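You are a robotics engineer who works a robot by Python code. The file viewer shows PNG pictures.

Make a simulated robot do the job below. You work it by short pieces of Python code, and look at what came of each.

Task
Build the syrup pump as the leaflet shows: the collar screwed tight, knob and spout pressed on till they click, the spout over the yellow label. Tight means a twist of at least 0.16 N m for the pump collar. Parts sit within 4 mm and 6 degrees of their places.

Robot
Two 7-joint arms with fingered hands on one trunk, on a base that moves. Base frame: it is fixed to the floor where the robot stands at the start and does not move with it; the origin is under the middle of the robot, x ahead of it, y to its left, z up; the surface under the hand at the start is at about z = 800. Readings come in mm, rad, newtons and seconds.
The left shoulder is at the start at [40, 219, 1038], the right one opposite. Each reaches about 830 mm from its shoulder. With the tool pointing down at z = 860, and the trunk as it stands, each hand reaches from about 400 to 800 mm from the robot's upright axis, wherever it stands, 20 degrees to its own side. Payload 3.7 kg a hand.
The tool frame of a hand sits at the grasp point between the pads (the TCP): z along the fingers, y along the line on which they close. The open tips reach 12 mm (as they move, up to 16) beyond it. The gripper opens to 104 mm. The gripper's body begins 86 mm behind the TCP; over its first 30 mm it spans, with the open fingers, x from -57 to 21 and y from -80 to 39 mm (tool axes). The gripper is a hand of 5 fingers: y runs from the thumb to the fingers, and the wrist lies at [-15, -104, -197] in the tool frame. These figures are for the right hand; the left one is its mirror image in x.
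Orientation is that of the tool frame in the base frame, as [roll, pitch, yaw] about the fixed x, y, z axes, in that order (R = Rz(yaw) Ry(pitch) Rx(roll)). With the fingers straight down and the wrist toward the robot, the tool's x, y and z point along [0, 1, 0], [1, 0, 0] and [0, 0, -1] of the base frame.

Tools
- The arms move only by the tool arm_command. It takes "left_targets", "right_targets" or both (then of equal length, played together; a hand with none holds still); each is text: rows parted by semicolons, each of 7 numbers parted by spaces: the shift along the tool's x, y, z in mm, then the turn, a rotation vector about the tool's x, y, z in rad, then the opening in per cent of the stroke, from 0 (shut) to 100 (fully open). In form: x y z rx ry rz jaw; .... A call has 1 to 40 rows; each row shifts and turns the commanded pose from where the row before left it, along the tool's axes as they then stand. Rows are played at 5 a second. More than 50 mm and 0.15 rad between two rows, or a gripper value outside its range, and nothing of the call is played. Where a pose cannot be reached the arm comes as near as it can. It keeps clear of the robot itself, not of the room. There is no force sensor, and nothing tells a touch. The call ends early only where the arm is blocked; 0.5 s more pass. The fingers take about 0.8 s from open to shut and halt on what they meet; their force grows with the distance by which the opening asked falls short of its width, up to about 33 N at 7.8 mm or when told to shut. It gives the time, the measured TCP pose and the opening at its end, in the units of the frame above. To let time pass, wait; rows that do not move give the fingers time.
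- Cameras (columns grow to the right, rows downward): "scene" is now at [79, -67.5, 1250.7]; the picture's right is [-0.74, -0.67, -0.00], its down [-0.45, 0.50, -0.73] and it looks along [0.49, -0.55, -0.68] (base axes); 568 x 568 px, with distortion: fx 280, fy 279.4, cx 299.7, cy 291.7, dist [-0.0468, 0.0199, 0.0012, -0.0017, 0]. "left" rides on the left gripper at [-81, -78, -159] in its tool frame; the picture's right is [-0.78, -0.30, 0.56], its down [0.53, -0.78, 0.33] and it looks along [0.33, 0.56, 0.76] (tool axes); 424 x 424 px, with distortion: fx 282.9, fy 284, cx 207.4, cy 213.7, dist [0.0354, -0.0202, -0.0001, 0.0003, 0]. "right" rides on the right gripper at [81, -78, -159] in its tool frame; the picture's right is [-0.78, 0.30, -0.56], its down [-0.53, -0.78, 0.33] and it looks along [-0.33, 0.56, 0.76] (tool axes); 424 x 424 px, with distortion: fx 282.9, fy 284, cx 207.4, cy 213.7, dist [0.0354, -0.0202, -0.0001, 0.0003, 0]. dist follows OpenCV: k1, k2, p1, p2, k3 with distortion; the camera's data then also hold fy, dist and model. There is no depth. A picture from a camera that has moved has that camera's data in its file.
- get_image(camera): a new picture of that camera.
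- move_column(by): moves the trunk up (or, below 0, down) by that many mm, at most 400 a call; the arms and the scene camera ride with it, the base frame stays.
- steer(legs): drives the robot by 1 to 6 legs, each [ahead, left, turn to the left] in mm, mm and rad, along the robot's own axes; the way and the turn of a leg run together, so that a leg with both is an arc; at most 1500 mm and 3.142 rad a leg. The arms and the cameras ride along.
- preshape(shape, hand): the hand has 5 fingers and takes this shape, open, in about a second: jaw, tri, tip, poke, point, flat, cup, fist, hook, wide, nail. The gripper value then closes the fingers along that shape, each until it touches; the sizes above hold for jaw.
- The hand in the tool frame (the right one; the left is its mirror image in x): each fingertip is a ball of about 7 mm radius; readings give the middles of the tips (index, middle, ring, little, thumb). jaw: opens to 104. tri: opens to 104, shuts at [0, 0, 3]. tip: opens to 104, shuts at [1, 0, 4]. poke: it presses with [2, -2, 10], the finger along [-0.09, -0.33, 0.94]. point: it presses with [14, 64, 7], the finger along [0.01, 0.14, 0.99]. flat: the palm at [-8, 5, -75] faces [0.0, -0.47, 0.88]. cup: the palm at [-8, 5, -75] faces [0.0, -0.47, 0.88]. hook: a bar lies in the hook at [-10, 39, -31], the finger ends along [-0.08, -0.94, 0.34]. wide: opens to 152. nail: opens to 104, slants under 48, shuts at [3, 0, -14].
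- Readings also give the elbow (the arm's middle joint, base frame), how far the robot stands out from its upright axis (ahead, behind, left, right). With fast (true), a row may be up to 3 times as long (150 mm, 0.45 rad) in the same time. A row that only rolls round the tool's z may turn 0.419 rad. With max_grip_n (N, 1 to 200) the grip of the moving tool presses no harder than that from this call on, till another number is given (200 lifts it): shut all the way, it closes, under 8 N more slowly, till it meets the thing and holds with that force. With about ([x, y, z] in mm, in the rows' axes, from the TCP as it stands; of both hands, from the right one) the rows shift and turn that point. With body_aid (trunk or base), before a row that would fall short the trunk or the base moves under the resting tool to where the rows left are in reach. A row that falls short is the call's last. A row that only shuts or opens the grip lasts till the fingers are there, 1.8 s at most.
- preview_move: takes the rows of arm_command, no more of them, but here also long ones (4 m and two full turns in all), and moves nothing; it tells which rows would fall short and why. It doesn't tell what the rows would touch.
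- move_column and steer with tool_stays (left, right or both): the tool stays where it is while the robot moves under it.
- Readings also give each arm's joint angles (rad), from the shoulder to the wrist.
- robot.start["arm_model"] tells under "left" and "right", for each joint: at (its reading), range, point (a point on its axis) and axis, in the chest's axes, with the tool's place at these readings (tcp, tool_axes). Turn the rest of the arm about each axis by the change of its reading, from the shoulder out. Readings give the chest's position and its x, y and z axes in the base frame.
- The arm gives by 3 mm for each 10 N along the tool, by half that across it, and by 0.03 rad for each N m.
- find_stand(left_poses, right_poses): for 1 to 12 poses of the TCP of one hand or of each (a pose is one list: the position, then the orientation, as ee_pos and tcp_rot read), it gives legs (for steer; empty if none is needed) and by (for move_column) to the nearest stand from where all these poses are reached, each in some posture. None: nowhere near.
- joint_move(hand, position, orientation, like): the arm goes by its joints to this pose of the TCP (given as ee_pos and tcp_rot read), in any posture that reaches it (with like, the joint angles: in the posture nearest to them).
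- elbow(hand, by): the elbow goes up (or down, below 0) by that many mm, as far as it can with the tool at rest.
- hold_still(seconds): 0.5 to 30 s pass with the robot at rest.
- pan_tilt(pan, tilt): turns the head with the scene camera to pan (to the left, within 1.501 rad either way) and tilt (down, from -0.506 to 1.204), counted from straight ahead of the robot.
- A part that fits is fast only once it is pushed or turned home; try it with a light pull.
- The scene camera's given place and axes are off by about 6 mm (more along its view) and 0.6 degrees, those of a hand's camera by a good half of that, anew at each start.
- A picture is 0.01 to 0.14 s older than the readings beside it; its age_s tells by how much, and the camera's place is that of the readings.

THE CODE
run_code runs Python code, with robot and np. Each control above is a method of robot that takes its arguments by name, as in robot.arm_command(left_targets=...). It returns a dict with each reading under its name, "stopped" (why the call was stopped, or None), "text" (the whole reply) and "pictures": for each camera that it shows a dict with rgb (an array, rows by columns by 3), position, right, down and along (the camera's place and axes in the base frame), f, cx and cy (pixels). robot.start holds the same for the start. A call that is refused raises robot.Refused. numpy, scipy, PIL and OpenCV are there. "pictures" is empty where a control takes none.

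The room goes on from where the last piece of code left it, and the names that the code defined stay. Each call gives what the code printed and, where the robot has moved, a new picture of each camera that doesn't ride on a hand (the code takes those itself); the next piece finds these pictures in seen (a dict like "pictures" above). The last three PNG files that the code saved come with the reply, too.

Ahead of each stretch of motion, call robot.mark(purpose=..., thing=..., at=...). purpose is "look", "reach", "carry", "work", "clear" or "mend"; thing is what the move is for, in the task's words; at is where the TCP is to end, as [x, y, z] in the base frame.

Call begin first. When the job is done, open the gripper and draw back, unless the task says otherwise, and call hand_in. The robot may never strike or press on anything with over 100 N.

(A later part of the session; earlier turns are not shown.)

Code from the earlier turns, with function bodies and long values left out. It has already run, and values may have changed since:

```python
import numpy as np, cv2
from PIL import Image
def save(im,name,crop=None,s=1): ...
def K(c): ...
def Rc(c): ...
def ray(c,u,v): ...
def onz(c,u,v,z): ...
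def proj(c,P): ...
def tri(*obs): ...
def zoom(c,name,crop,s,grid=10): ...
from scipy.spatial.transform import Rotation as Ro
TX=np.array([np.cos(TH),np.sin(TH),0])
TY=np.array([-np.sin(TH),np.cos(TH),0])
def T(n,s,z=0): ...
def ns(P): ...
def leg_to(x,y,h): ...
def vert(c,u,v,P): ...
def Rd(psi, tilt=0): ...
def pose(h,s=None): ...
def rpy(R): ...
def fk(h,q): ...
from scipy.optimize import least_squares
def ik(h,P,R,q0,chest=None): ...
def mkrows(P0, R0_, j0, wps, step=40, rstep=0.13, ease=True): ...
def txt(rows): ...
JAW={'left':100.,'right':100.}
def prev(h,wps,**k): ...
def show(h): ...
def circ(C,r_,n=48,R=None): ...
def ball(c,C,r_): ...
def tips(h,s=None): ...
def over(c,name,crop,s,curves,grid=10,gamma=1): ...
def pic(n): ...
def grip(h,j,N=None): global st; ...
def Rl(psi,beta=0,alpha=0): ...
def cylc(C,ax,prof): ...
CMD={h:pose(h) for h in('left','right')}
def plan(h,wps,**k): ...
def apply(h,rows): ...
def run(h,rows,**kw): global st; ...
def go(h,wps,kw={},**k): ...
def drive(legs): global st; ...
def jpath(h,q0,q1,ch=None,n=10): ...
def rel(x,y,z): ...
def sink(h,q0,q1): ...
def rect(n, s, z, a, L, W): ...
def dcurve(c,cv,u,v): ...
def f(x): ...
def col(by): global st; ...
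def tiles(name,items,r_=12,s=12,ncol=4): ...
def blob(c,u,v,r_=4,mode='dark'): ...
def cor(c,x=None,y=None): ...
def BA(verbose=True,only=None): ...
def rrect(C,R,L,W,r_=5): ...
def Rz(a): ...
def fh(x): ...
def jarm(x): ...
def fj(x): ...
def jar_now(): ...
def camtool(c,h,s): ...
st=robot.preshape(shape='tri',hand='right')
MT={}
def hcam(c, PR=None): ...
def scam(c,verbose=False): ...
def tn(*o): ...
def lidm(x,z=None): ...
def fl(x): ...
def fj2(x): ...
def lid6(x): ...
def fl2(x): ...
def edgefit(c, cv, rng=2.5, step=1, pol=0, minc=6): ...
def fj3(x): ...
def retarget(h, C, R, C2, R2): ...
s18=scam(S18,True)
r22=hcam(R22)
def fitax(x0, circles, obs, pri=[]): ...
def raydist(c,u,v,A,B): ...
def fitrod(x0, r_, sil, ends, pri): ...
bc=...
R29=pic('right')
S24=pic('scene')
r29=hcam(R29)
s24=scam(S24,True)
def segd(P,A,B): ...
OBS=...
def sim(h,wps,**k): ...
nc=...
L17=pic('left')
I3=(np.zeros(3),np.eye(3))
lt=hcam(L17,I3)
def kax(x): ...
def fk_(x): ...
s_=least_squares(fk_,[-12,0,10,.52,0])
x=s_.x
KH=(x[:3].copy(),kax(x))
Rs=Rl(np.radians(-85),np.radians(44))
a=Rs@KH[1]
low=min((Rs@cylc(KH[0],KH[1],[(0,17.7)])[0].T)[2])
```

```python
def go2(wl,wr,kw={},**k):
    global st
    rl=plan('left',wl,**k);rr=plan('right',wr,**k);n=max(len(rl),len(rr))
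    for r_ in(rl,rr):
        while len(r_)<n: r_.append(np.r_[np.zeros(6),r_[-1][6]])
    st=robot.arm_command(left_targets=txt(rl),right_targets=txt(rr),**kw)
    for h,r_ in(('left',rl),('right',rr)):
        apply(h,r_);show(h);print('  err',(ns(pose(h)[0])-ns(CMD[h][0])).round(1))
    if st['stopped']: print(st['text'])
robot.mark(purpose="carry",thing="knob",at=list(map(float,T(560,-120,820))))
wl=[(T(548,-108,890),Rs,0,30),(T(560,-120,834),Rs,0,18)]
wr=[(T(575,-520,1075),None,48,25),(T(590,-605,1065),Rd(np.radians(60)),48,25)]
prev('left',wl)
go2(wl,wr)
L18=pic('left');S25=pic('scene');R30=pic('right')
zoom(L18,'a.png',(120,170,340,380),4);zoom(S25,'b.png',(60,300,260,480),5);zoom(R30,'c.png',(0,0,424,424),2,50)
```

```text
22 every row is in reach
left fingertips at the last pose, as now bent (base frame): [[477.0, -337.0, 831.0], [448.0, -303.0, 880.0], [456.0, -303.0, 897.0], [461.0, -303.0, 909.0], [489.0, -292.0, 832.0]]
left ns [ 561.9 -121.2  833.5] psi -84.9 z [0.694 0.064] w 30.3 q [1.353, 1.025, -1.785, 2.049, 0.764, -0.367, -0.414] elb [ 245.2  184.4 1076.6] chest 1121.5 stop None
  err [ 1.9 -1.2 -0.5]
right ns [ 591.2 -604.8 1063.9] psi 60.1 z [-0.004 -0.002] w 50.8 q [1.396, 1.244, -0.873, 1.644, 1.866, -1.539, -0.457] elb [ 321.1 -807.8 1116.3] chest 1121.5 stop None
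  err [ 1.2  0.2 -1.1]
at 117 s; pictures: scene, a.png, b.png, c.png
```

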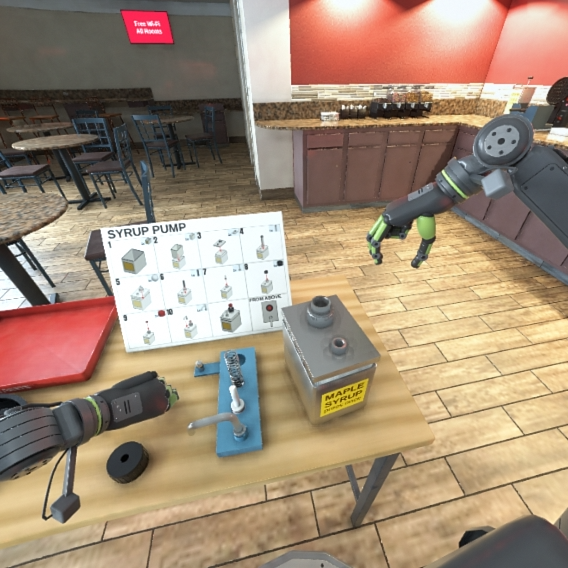

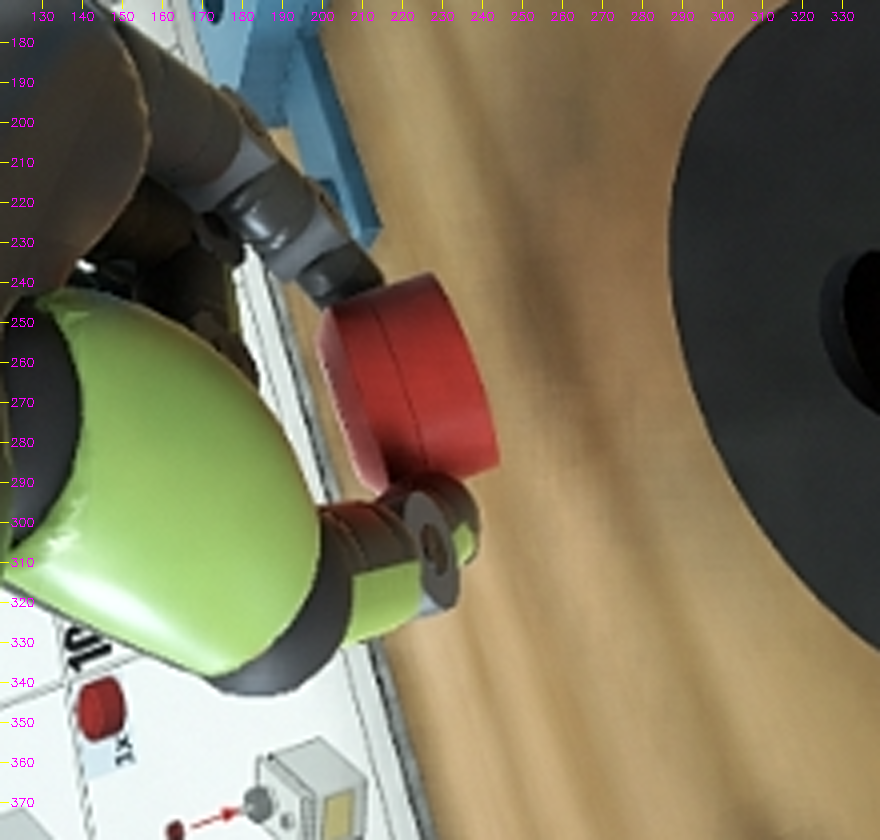

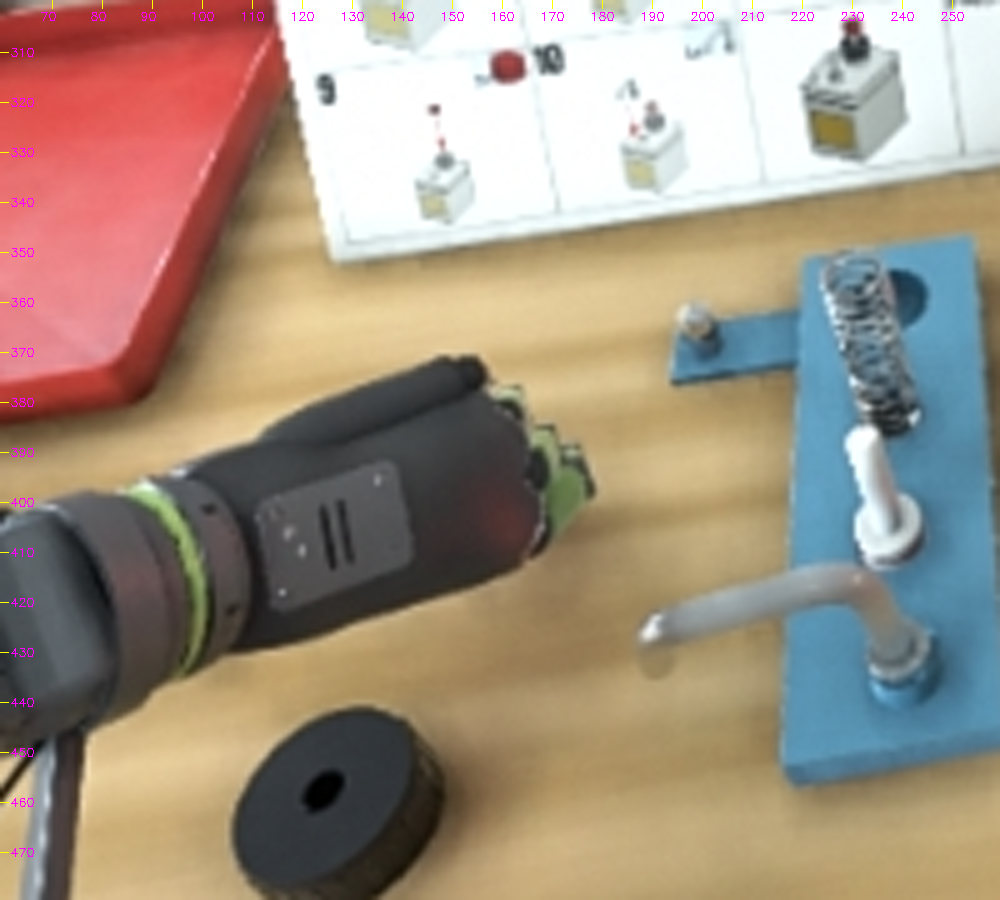

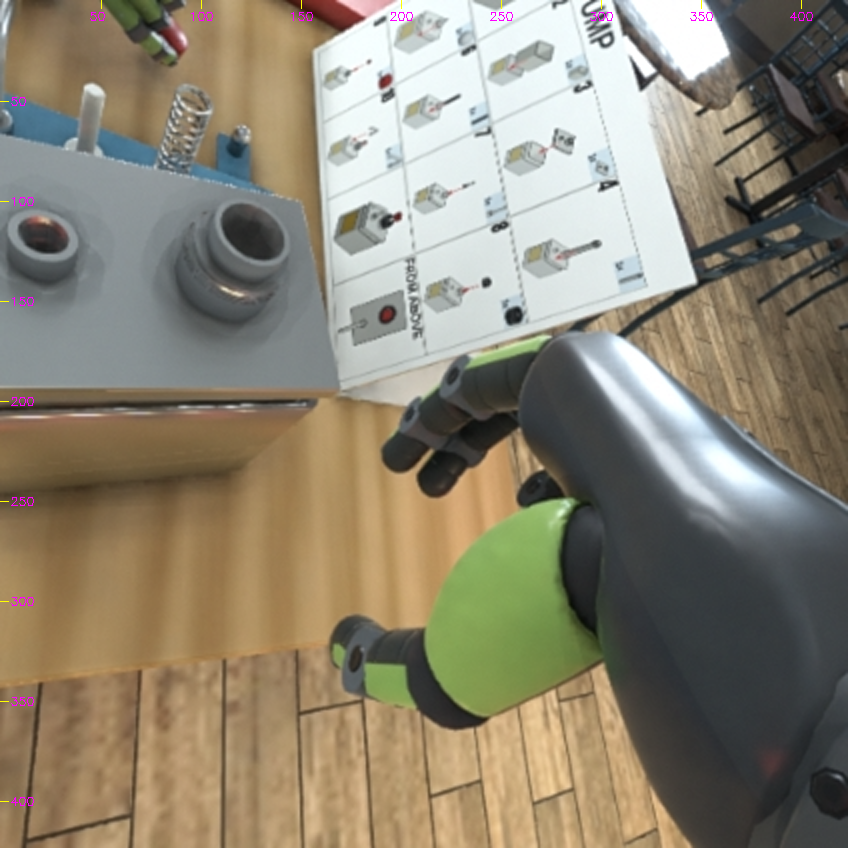

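```python
go('left',[(T(559.5,-120,819.5),None,0,4)]);print(st['left_fingertips'])
L19=pic('left');zoom(L19,'a.png',(170,210,290,330),7)
```

```text
left ns [ 560. -122.  820.] psi -84.8 z [0.694 0.065] w 30.3 q [1.299, 1.016, -1.768, 2.03, 0.714, -0.353, -0.398] elb [ 244.7  185.7 1067.1] chest 1121.5 stop None
  err [ 0.5 -2.   0.5] rot [0.005 0.003 0.001] t 118.5
[[-0.2, 21.0, 4.3], [8.1, -3.2, -57.2], [25.1, -5.1, -64.6], [37.4, -5.9, -68.4], [0.3, -23.9, 2.9]]
at 119 s; pictures: scene, a.png
```

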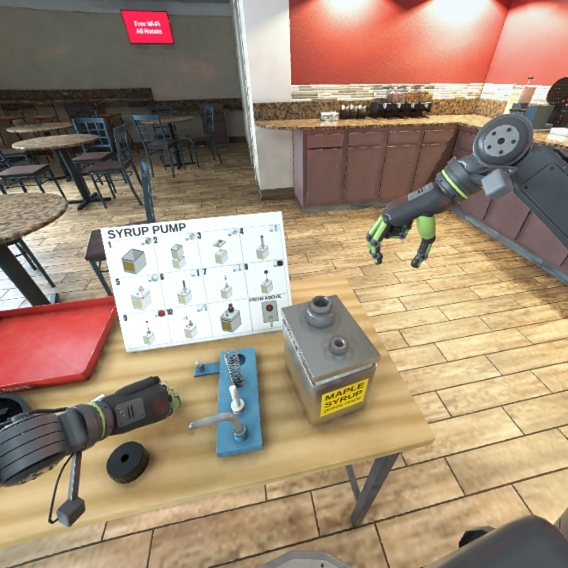

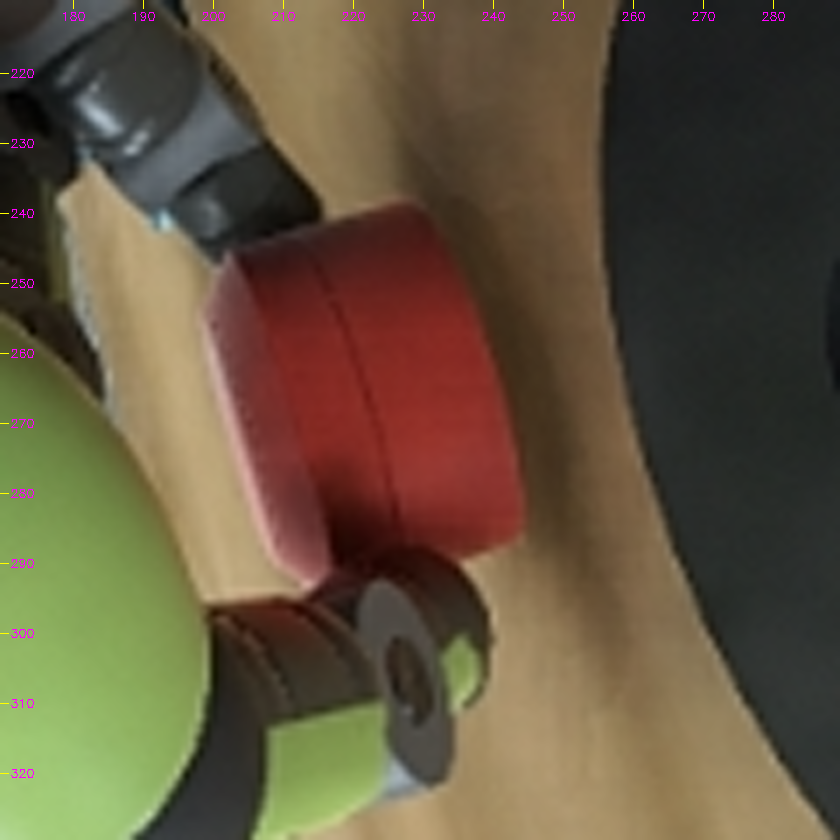

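```python
Pk=CMD['left'][0]
go('left',[(Pk-[0,0,2],None,0,2)]);run('left',[[0,0,0,0,0,0,52]])
robot.mark(purpose="reach",thing="ball",at=list(map(float,T(630.6,-193,830))))
Rb=Rd(np.radians(-50))
w=[(Pk+T(-8,0,45),Rl(np.radians(-80),np.radians(36)),52,25),(T(625,-187,885),Rb,50,25)]
go('left',w)
st=robot.preshape(shape='tri',hand='left');JAW['left']=100.
L20=pic('left');S26=pic('scene');l20=hcam(L20);s26=scam(S26,True)
zoom(L20,'a.png',(0,0,424,424),2.5,20);zoom(S26,'b.png',(100,280,280,460),5)
```

```text
left ns [ 560.1 -121.5  817.9] psi -84.8 z [0.694 0.065] w 30.1 q [1.29, 1.014, -1.765, 2.026, 0.703, -0.353, -0.394] elb [ 245.5  183.9 1069.3] chest 1121.5 stop None
  err [ 0.6 -1.5  0.4] rot [0.005 0.003 0.001] t 119.1
left ns [ 560.2 -121.6  817.6] psi -84.8 z [0.694 0.065] w 54.8 q [1.29, 1.014, -1.765, 2.026, 0.703, -0.351, -0.394] elb [ 245.5  183.9 1069.3] chest 1121.5 stop None
  err [ 0.7 -1.6  0.1] rot [0.005 0.003 0.001] t 120.6
left ns [ 624.9 -189.   884.2] psi -50.1 z [-0.    -0.001] w 52.0 q [1.576, 0.599, -1.696, 1.559, 1.618, -0.801, -0.068] elb [ 354.6   98.4 1117.5] chest 1117.9 stop None
  err [-0.1 -2.  -0.8] rot [-0.001 -0.001  0.001] t 123.4
13 [ 0.73 -2.08 -1.1  -0.68 -0.36  2.  ] reading [ 0.5 -3.1  0.1]
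at 124 s; pictures: scene, a.png, b.png
```

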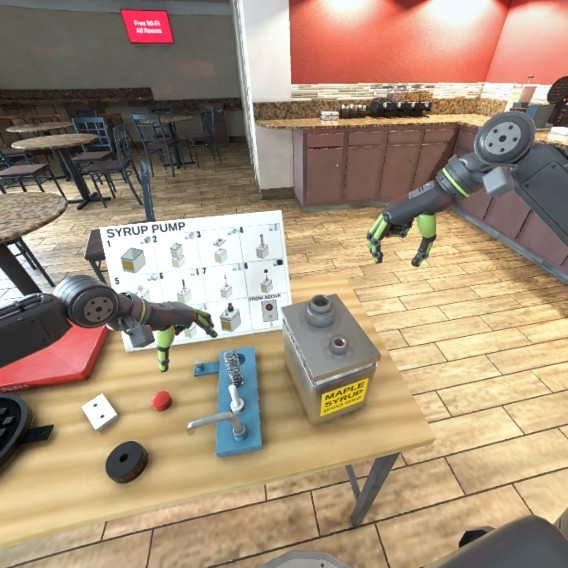

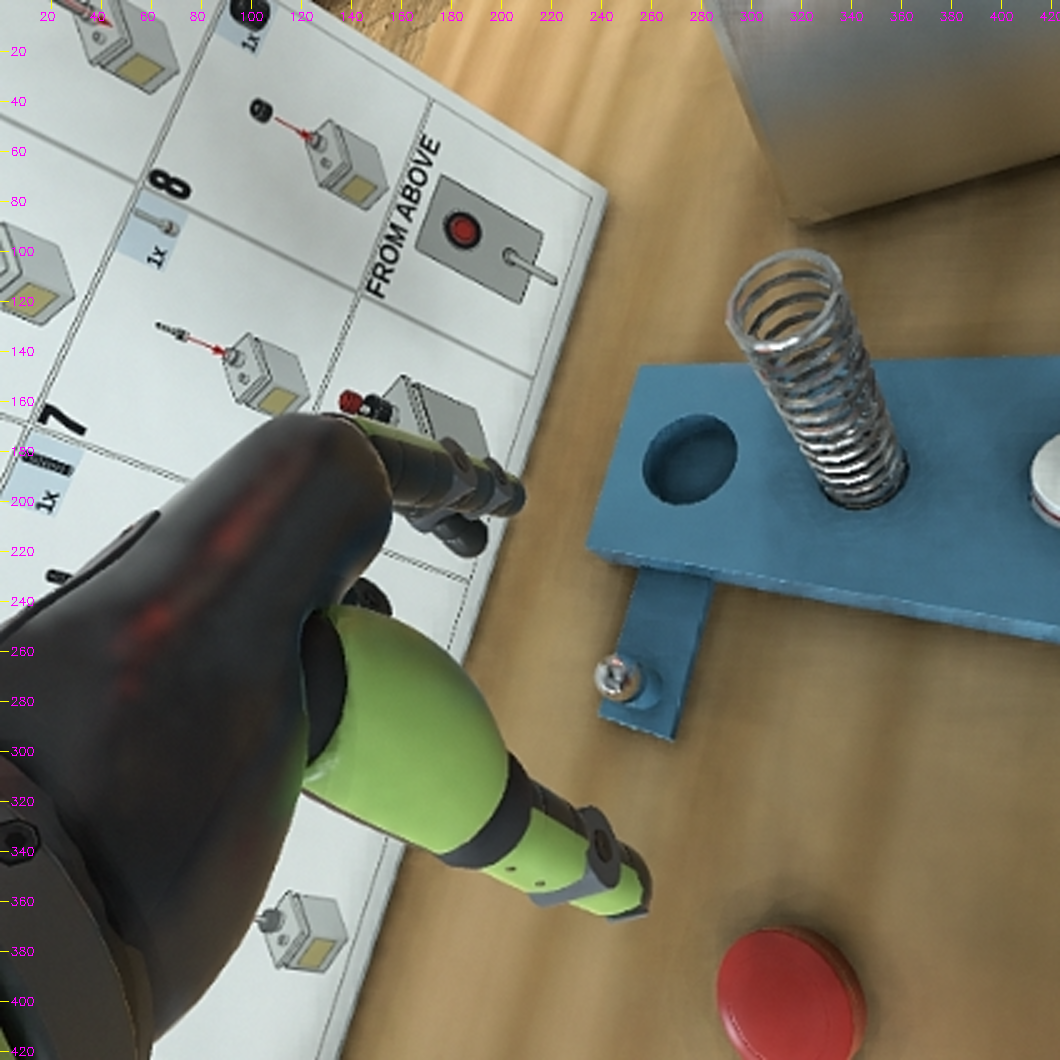

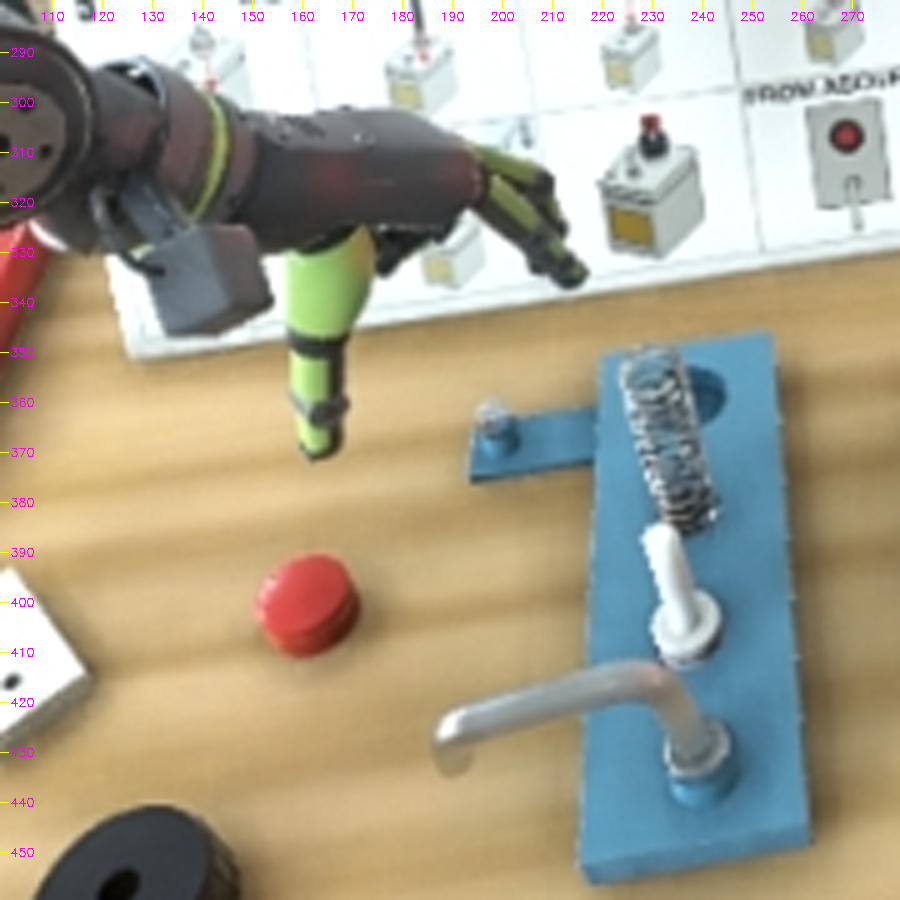

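```python
tiles('a.png',[(L20,247,271),(S26,198,362),(R30,120,66)],14,14,3)
print(tn((l20,246.7,270.5),(s26,198.3,362.4)),tn((l20,246.7,270.5),(r22,40.2,117.6)),ns(onz(l20,246.7,270.5,826.6)))
Pb=onz(l20,246.7,270.5,826.6)
go('left',[(Pb+[0,0,24]-Rb[:,0]*.5,Rb,34,15)]);print(st['left_fingertips'])
L21=pic('left');l21=hcam(L21)
over(l21,'b.png',(180,220,270,320),10,[ball(l21,Pb,8)]+[ball(l21,t,6.5) for t in tips('left')])
```

```text
(array([ 631.2, -195. ,  827.1]), [0.6, 0.6]) (array([ 629.8, -195.1,  830.9]), [0.0, 0.0]) [ 632.  -195.4  826.6]
left ns [ 632.9 -197.9  851.1] psi -50.2 z [-0.    -0.001] w 38.5 q [1.52, 0.553, -1.731, 1.501, 1.588, -0.737, -0.08] elb [ 362.3   89.  1105.3] chest 1120.0 stop None
  err [ 1.3 -2.2  0.5] rot [-0.001 -0.001  0.004] t 128.0
[[-8.7, 25.0, 4.5], [8.8, 26.4, 3.6], [25.6, -7.1, -56.2], [35.9, -7.8, -62.5], [0.3, -27.1, 2.7]]
at 128 s; pictures: scene, a.png, b.png
```

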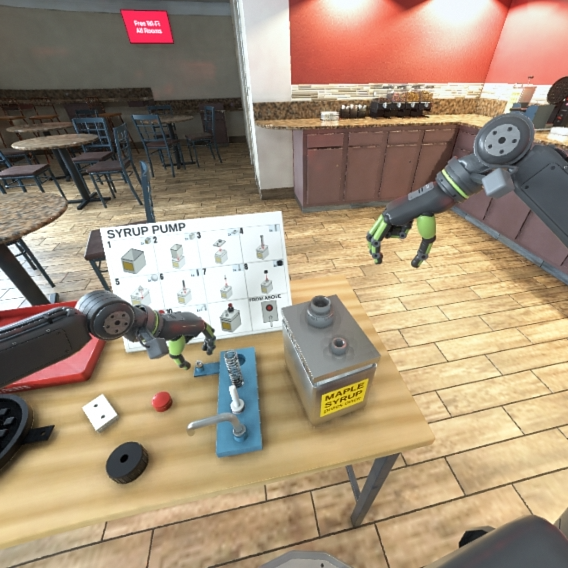

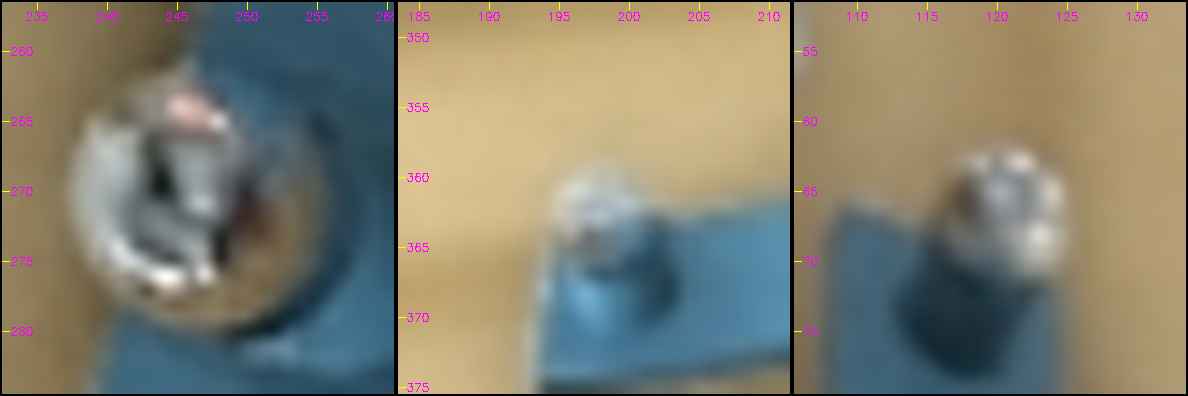

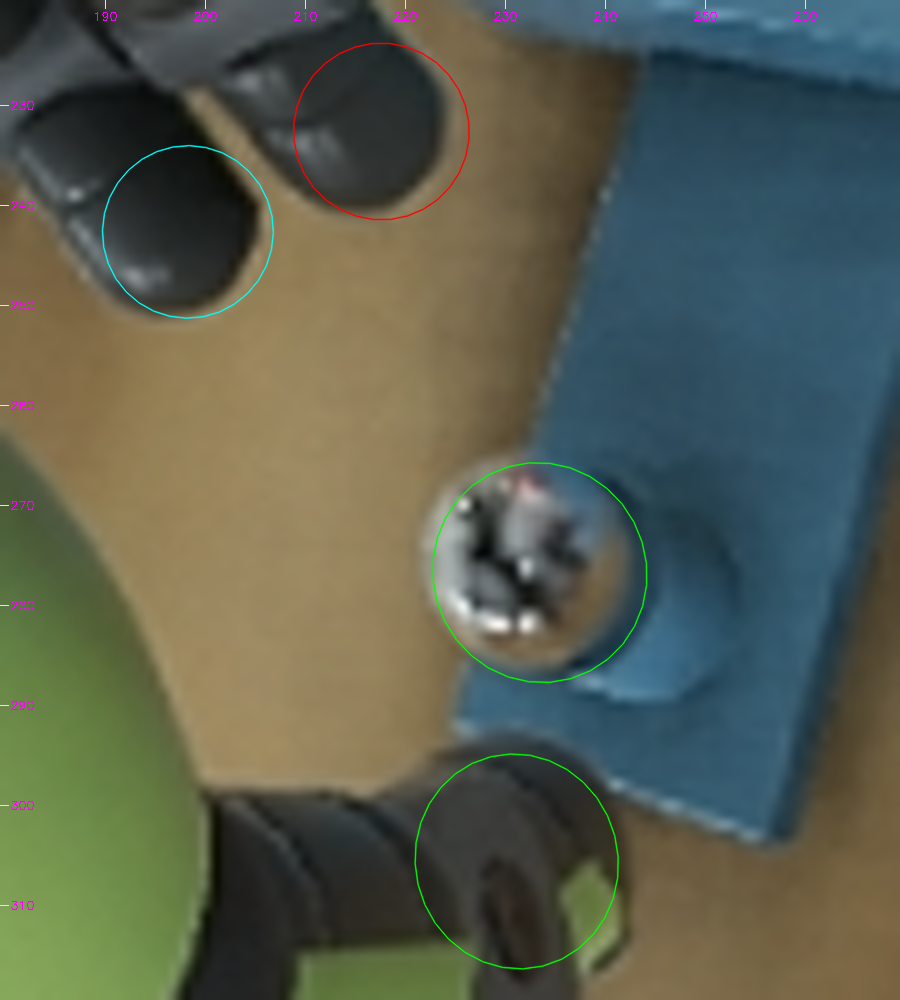

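```python
def cmdfor(h,P): return CMD[h][0]+np.array(P)-pose(h)[0]
Pg=cmdfor('left',T(632,-195.6,829.8))
go('left',[(Pg,None,28,8)])
L22=pic('left')
run('left',[[0,0,0,0,0,0,0]],max_grip_n=4);print(st['left_fingertips'])
L23=pic('left')
robot.mark(purpose="carry",thing="ball",at=list(map(float,T(566,-452.6,1022))))
go('left',[(Pg+[0,0,14],None,0,4)]);print(st['left_fingertips'])
L24=pic('left')
a=np.hstack([zoom(c,'a.png',(185,225,260,315),6) for c in (L22,L23,L24)]);Image.fromarray(a).save('a.png')
```

```text
left ns [ 630.9 -195.   828.6] psi -50.2 z [-0.    -0.001] w 28.5 q [1.478, 0.55, -1.737, 1.485, 1.566, -0.705, -0.093] elb [ 360.7   89.4 1090.4] chest 1120.0 stop None
  err [ 0.3 -1.5 -0.7] rot [-0.001 -0.001  0.004] t 129.8
left ns [ 631.1 -195.1  829. ] psi -50.1 z [ 0. -0.] w 5.5 q [1.48, 0.55, -1.737, 1.485, 1.566, -0.705, -0.093] elb [ 360.7   89.4 1090.4] chest 1120.0 stop None
  err [ 0.5 -1.6 -0.3] rot [-0.001 -0.     0.001] t 131.1
[[-8.6, 8.9, 4.8], [9.0, 6.3, 3.8], [25.6, -7.1, -56.2], [37.5, -7.4, -62.4], [-0.2, -16.7, 3.6]]
left ns [ 631.4 -195.2  843.9] psi -50.2 z [-0.001  0.001] w 6.4 q [1.501, 0.559, -1.723, 1.501, 1.576, -0.733, -0.087] elb [ 362.1   90.9 1098.4] chest 1120.0 stop None
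  err [ 0.8 -1.7  0.6] rot [0.002 0.    0.004] t 132.7
[[-8.6, 9.9, 4.2], [9.3, 6.5, 4.6], [25.6, -6.1, -60.6], [36.4, -7.4, -67.3], [-0.5, -14.7, 3.6]]
at 133 s; pictures: scene, a.png
```

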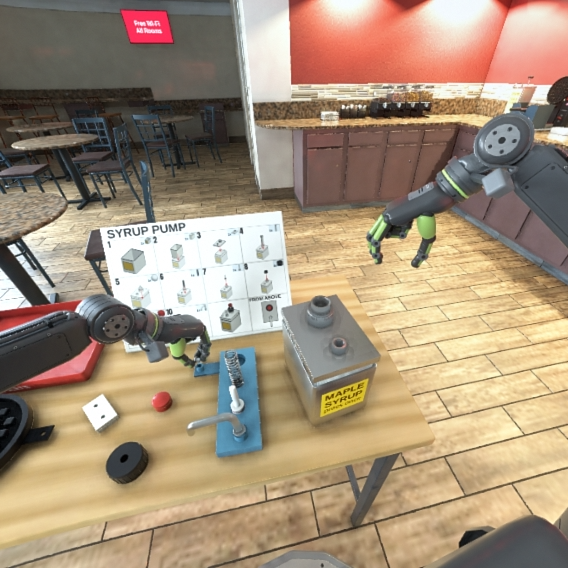

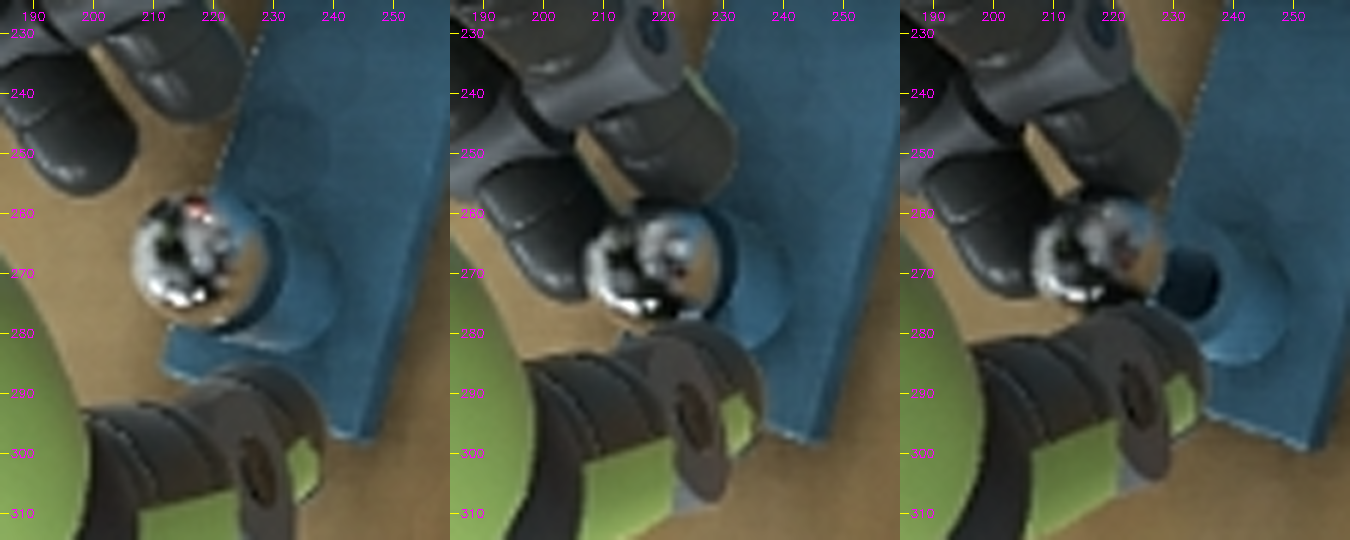

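```python
off=CMD['left'][0]-pose('left')[0];print(ns(off))
Rb2=Rd(np.radians(-55));Pn=T(566,-452.6,1027)+Rb2[:,1]*1.5+off
w=[(T(628,-205,920),None,0,22),(T(605,-320,1035),Rb2,0,28),(Pn+T(3,12,18),Rb2,0,28),(Pn,Rb2,0,10)]
sim('left',w);go('left',w);print(st['left_fingertips'])
L25=pic('left');R31=pic('right');S27=pic('scene');l25=hcam(L25);r31=hcam(R31);s27=scam(S27,True)
over(l25,'a.png',(170,215,290,335),7,nc[:2]);over(r31,'b.png',(80,50,180,160),8,nc[:2]);over(s27,'c.png',(295,270,350,330),12,nc[:2])
```

```text
[-0.7  1.7 -0.6]
20 [ 1.87 -0.03 -1.6   1.37  1.65 -0.98  0.37] 0.0 [ 412.7  -84.5 1212. ] [ 518.5 -357.9 1223.6] {'neck': 236, 'lidFL': 271, 'lidFR': 312, 'sock': 262, 'lidBL': 273}
left ns [ 567.4 -454.9 1024.9] psi -55.0 z [-0.    -0.001] w 7.0 q [1.89, -0.03, -1.627, 1.368, 1.681, -0.955, 0.363] elb [ 408.4  -85.5 1217.8] chest 1119.0 stop None
  err [ 1.3 -2.8 -1.5] rot [-0.001 -0.001 -0.   ] t 137.0
[[-8.6, 9.9, 4.2], [9.3, 6.5, 4.6], [25.1, -5.5, -62.3], [37.4, -6.1, -67.5], [-0.5, -14.7, 3.6]]
11 [-0.02 -2.89 -1.27 -0.25 -0.46  2.63] reading [-0.2 -4.8 -0.1]
at 137 s; pictures: scene, a.png, b.png, c.png
```

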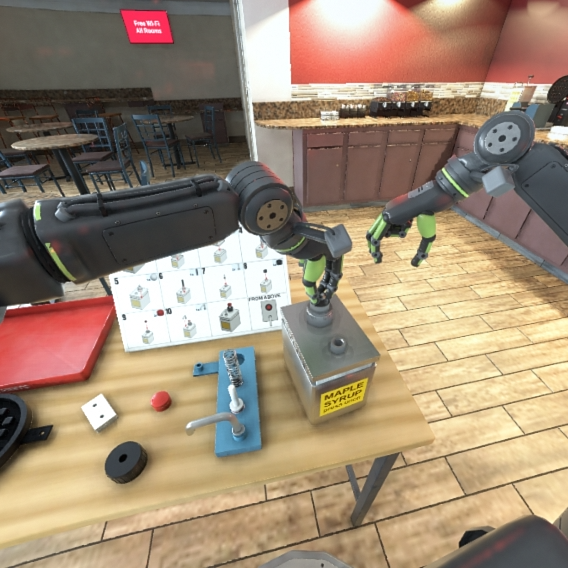

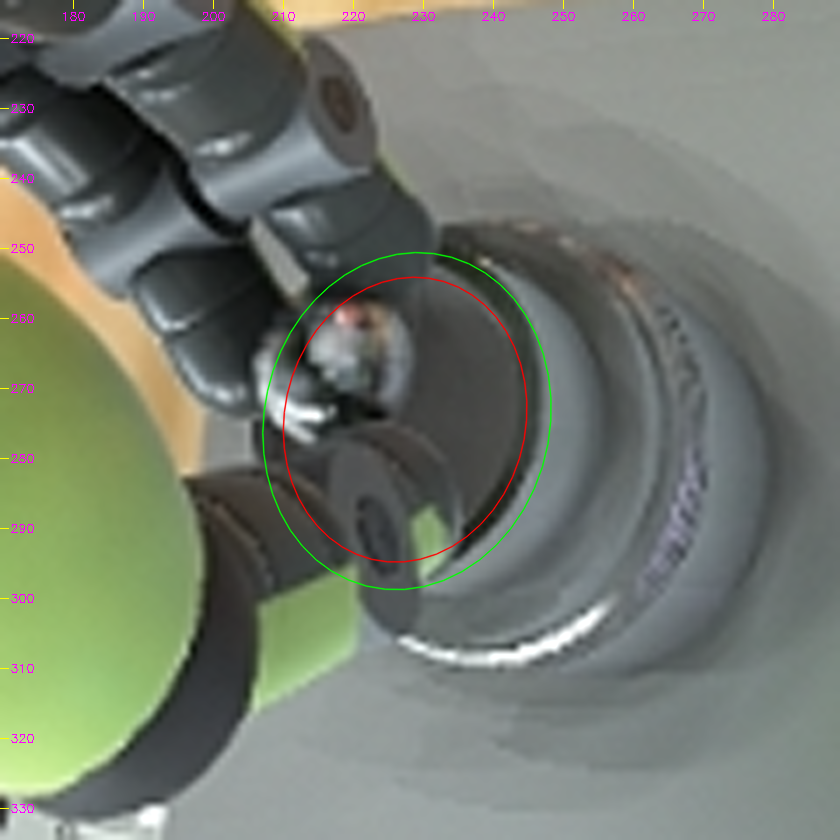

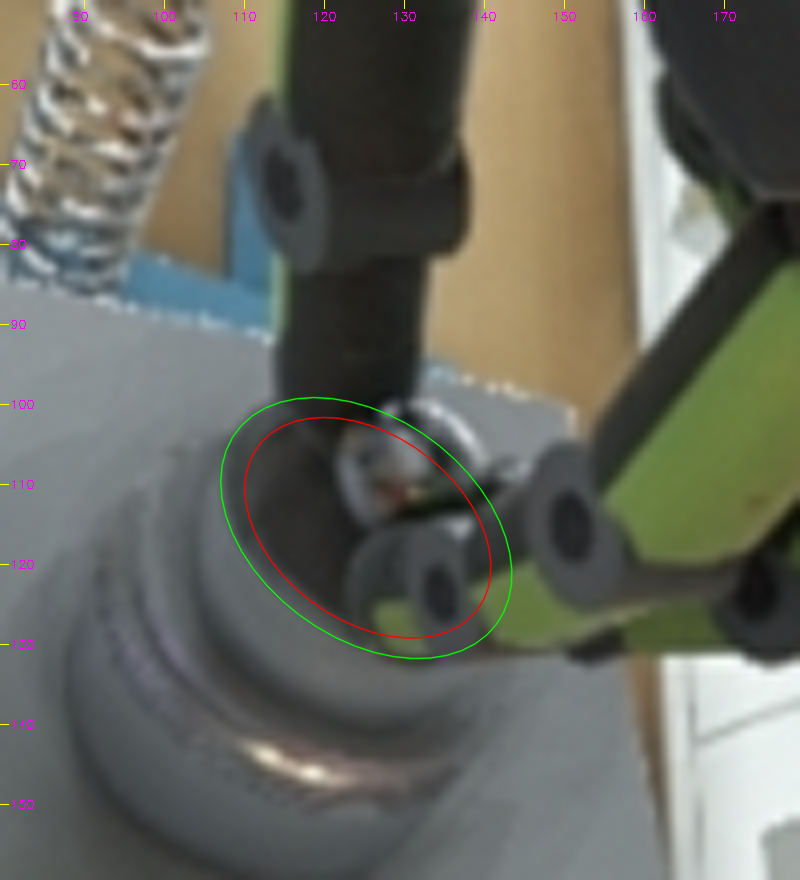

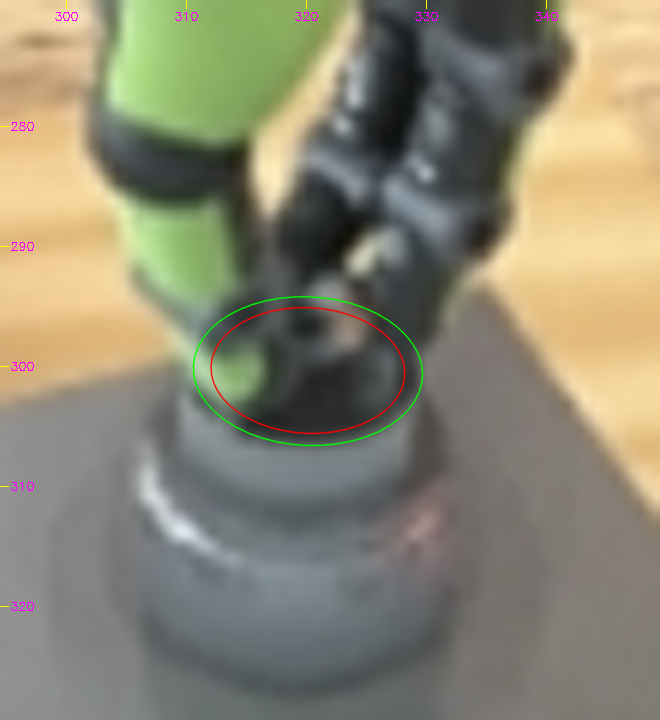

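```python
print(tn((l25,217.3,267),(r31,131,108)))
go('left',[(CMD['left'][0]+T(-.8,1.2,-1),None,0,3)]);run('left',[[0,0,0,0,0,0,34]])
L26=pic('left');R32=pic('right')
robot.mark(purpose="reach",thing="spring",at=list(map(float,T(567,-275.5,908))))
Rsp=Rd(np.radians(-50));off=CMD['left'][0]-pose('left')[0]
go('left',[(T(566,-440,1058)+off,None,40,25)])
L27=pic('left');S28=pic('scene')
a=np.hstack([zoom(c,'a.png',(180,220,300,340),5) for c in (L26,L27)]);Image.fromarray(a).save('a.png');zoom(R32,'b.png',(0,0,212,212),4,20)
```

```text
(array([ 565.6, -454.9, 1025.8]), [0.1, 0.1])
left ns [ 568.5 -454.1 1024.8] psi -55.0 z [-0.    -0.001] w 7.0 q [1.89, -0.028, -1.627, 1.374, 1.679, -0.955, 0.365] elb [ 406.1  -84.1 1217.4] chest 1119.0 stop None
  err [ 3.2 -3.2 -0.6] rot [-0.001 -0.001 -0.   ] t 137.5
left ns [ 568.7 -454.1 1024.8] psi -55.0 z [-0.    -0.001] w 34.9 q [1.89, -0.028, -1.627, 1.372, 1.679, -0.955, 0.365] elb [ 406.1  -84.1 1217.4] chest 1119.0 stop None
  err [ 3.4 -3.2 -0.6] rot [-0.001 -0.001 -0.   ] t 138.9
left ns [ 564.  -439.  1057.6] psi -55.0 z [ 0.001 -0.003] w 39.3 q [1.929, 0.012, -1.573, 1.382, 1.721, -1.018, 0.337] elb [ 403.9  -72.3 1231.3] chest 1119.0 stop None
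  err [ 1.4 -2.1 -1. ] rot [-0.003 -0.001 -0.   ] t 140.1
at 140 s; pictures: scene, a.png, b.png
```

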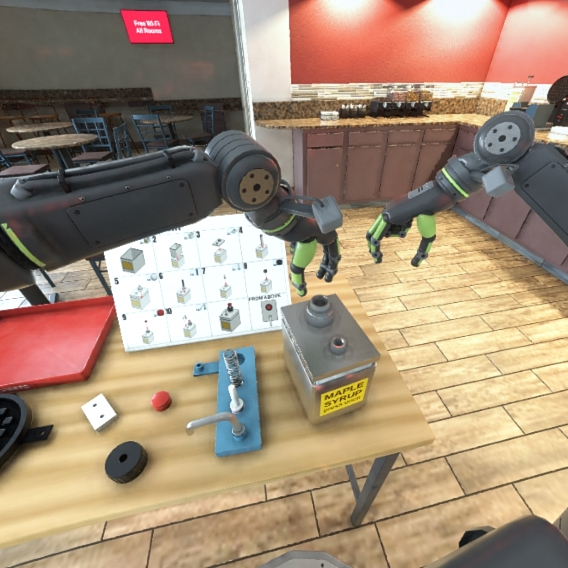

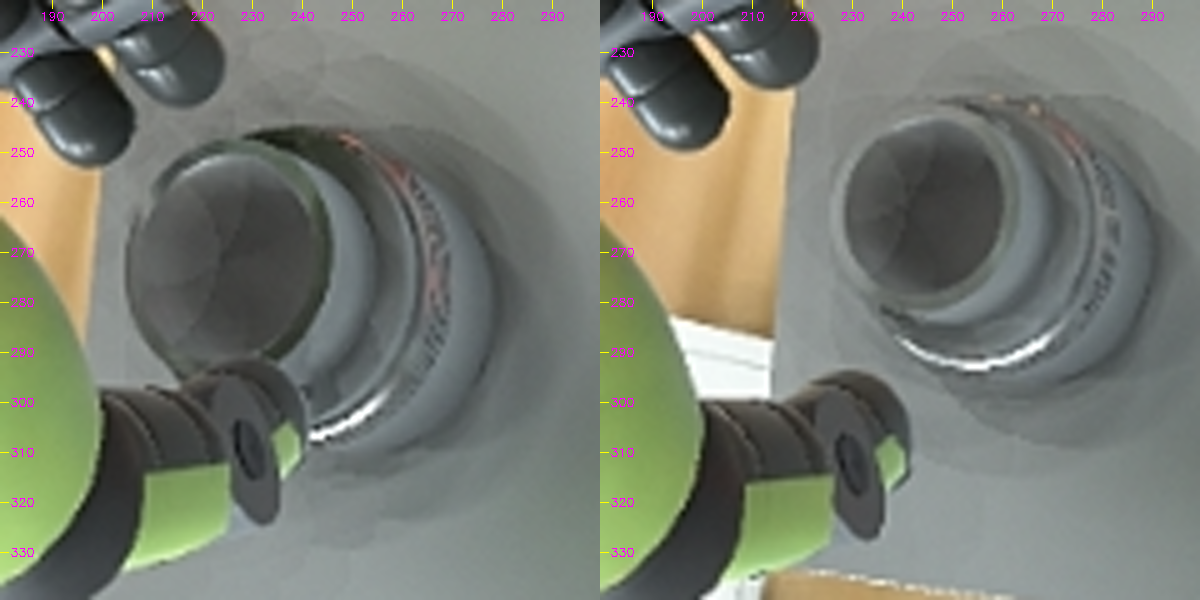

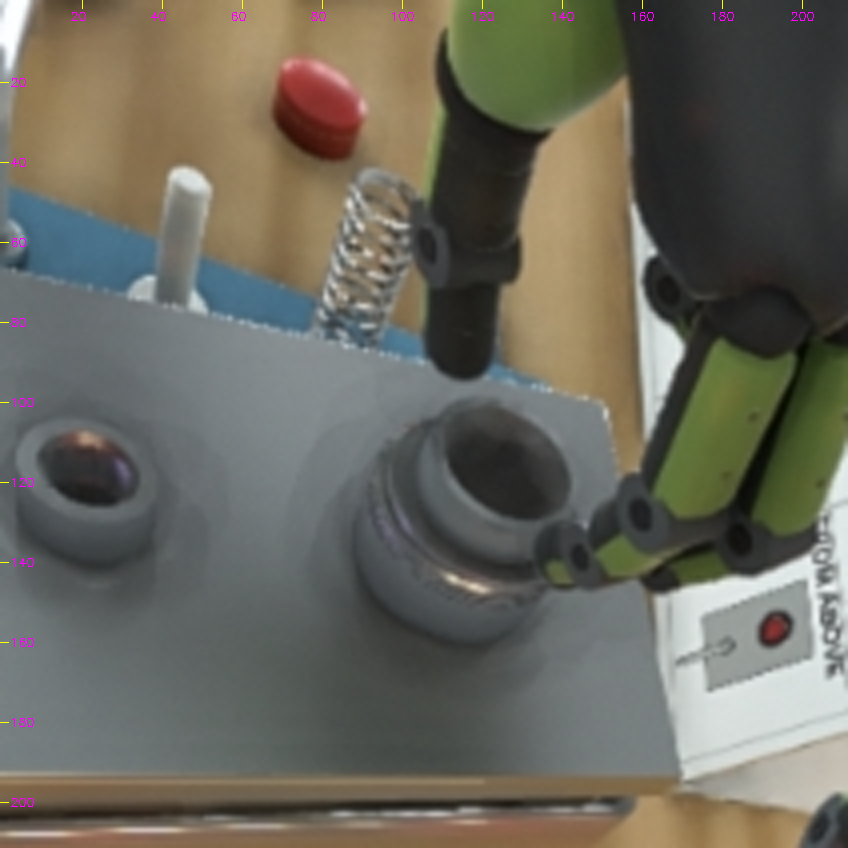

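```python
PX,pc=fitax([566,-277,915,12,822,12],2,[(r22,0,[(31,139.3),(47.5,151),(18.3,149),(35,161)]),(s18,0,[(224,355),(231,348),(237.8,353)]),(l20,0,[(290.3,125),(317,99),(337.5,116),(308,141)]),(r22,1,[(26,198),(13.7,188)])],[lambda x:(x[3]-x[5])*3,lambda x:(x[4]-821)/2])
off=T(-1,2,.7);Rsp=Rd(np.radians(-55))
w=[(T(PX[0],-320,1030)+off,Rsp,44,35),(T(PX[0],PX[1],975)+off,Rsp,44,30),(T(PX[0],PX[1],938)+off,Rsp,44,18)]
go('left',w);print(st['left_fingertips'])
L28=pic('left');S29=pic('scene');l28=hcam(L28);s29=scam(S29,True);R33=pic('right');r33=hcam(R33)
over(l28,'a.png',(180,215,330,345),8,pc+[ball(l28,t,6.5) for t in tips('left')]);over(s29,'b.png',(200,320,260,400),11,pc);over(r33,'c.png',(50,10,140,100),10,pc)
```

```text
[ 567.1 -275.5  916.    12.4  821.3   12.3] res 1.5 0.58
left ns [ 567.7 -276.   938.8] psi -55.0 z [-0.    -0.001] w 44.3 q [1.723, 0.489, -1.712, 1.756, 1.566, -0.841, 0.208] elb [ 373.8   72.9 1159.2] chest 1120.7 stop None
  err [ 1.6 -2.5  0.1] rot [-0.001 -0.001 -0.   ] t 142.9
[[-9.4, 30.1, 3.9], [9.3, 30.0, 4.0], [24.0, -7.2, -55.2], [36.5, -8.3, -62.4], [1.0, -31.2, 4.1]]
13 [ 0.66 -2.89  0.04 -1.26 -1.19  2.58] reading [ 0.2 -3.5  1.2]
at 143 s; pictures: scene, a.png, b.png, c.png
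```

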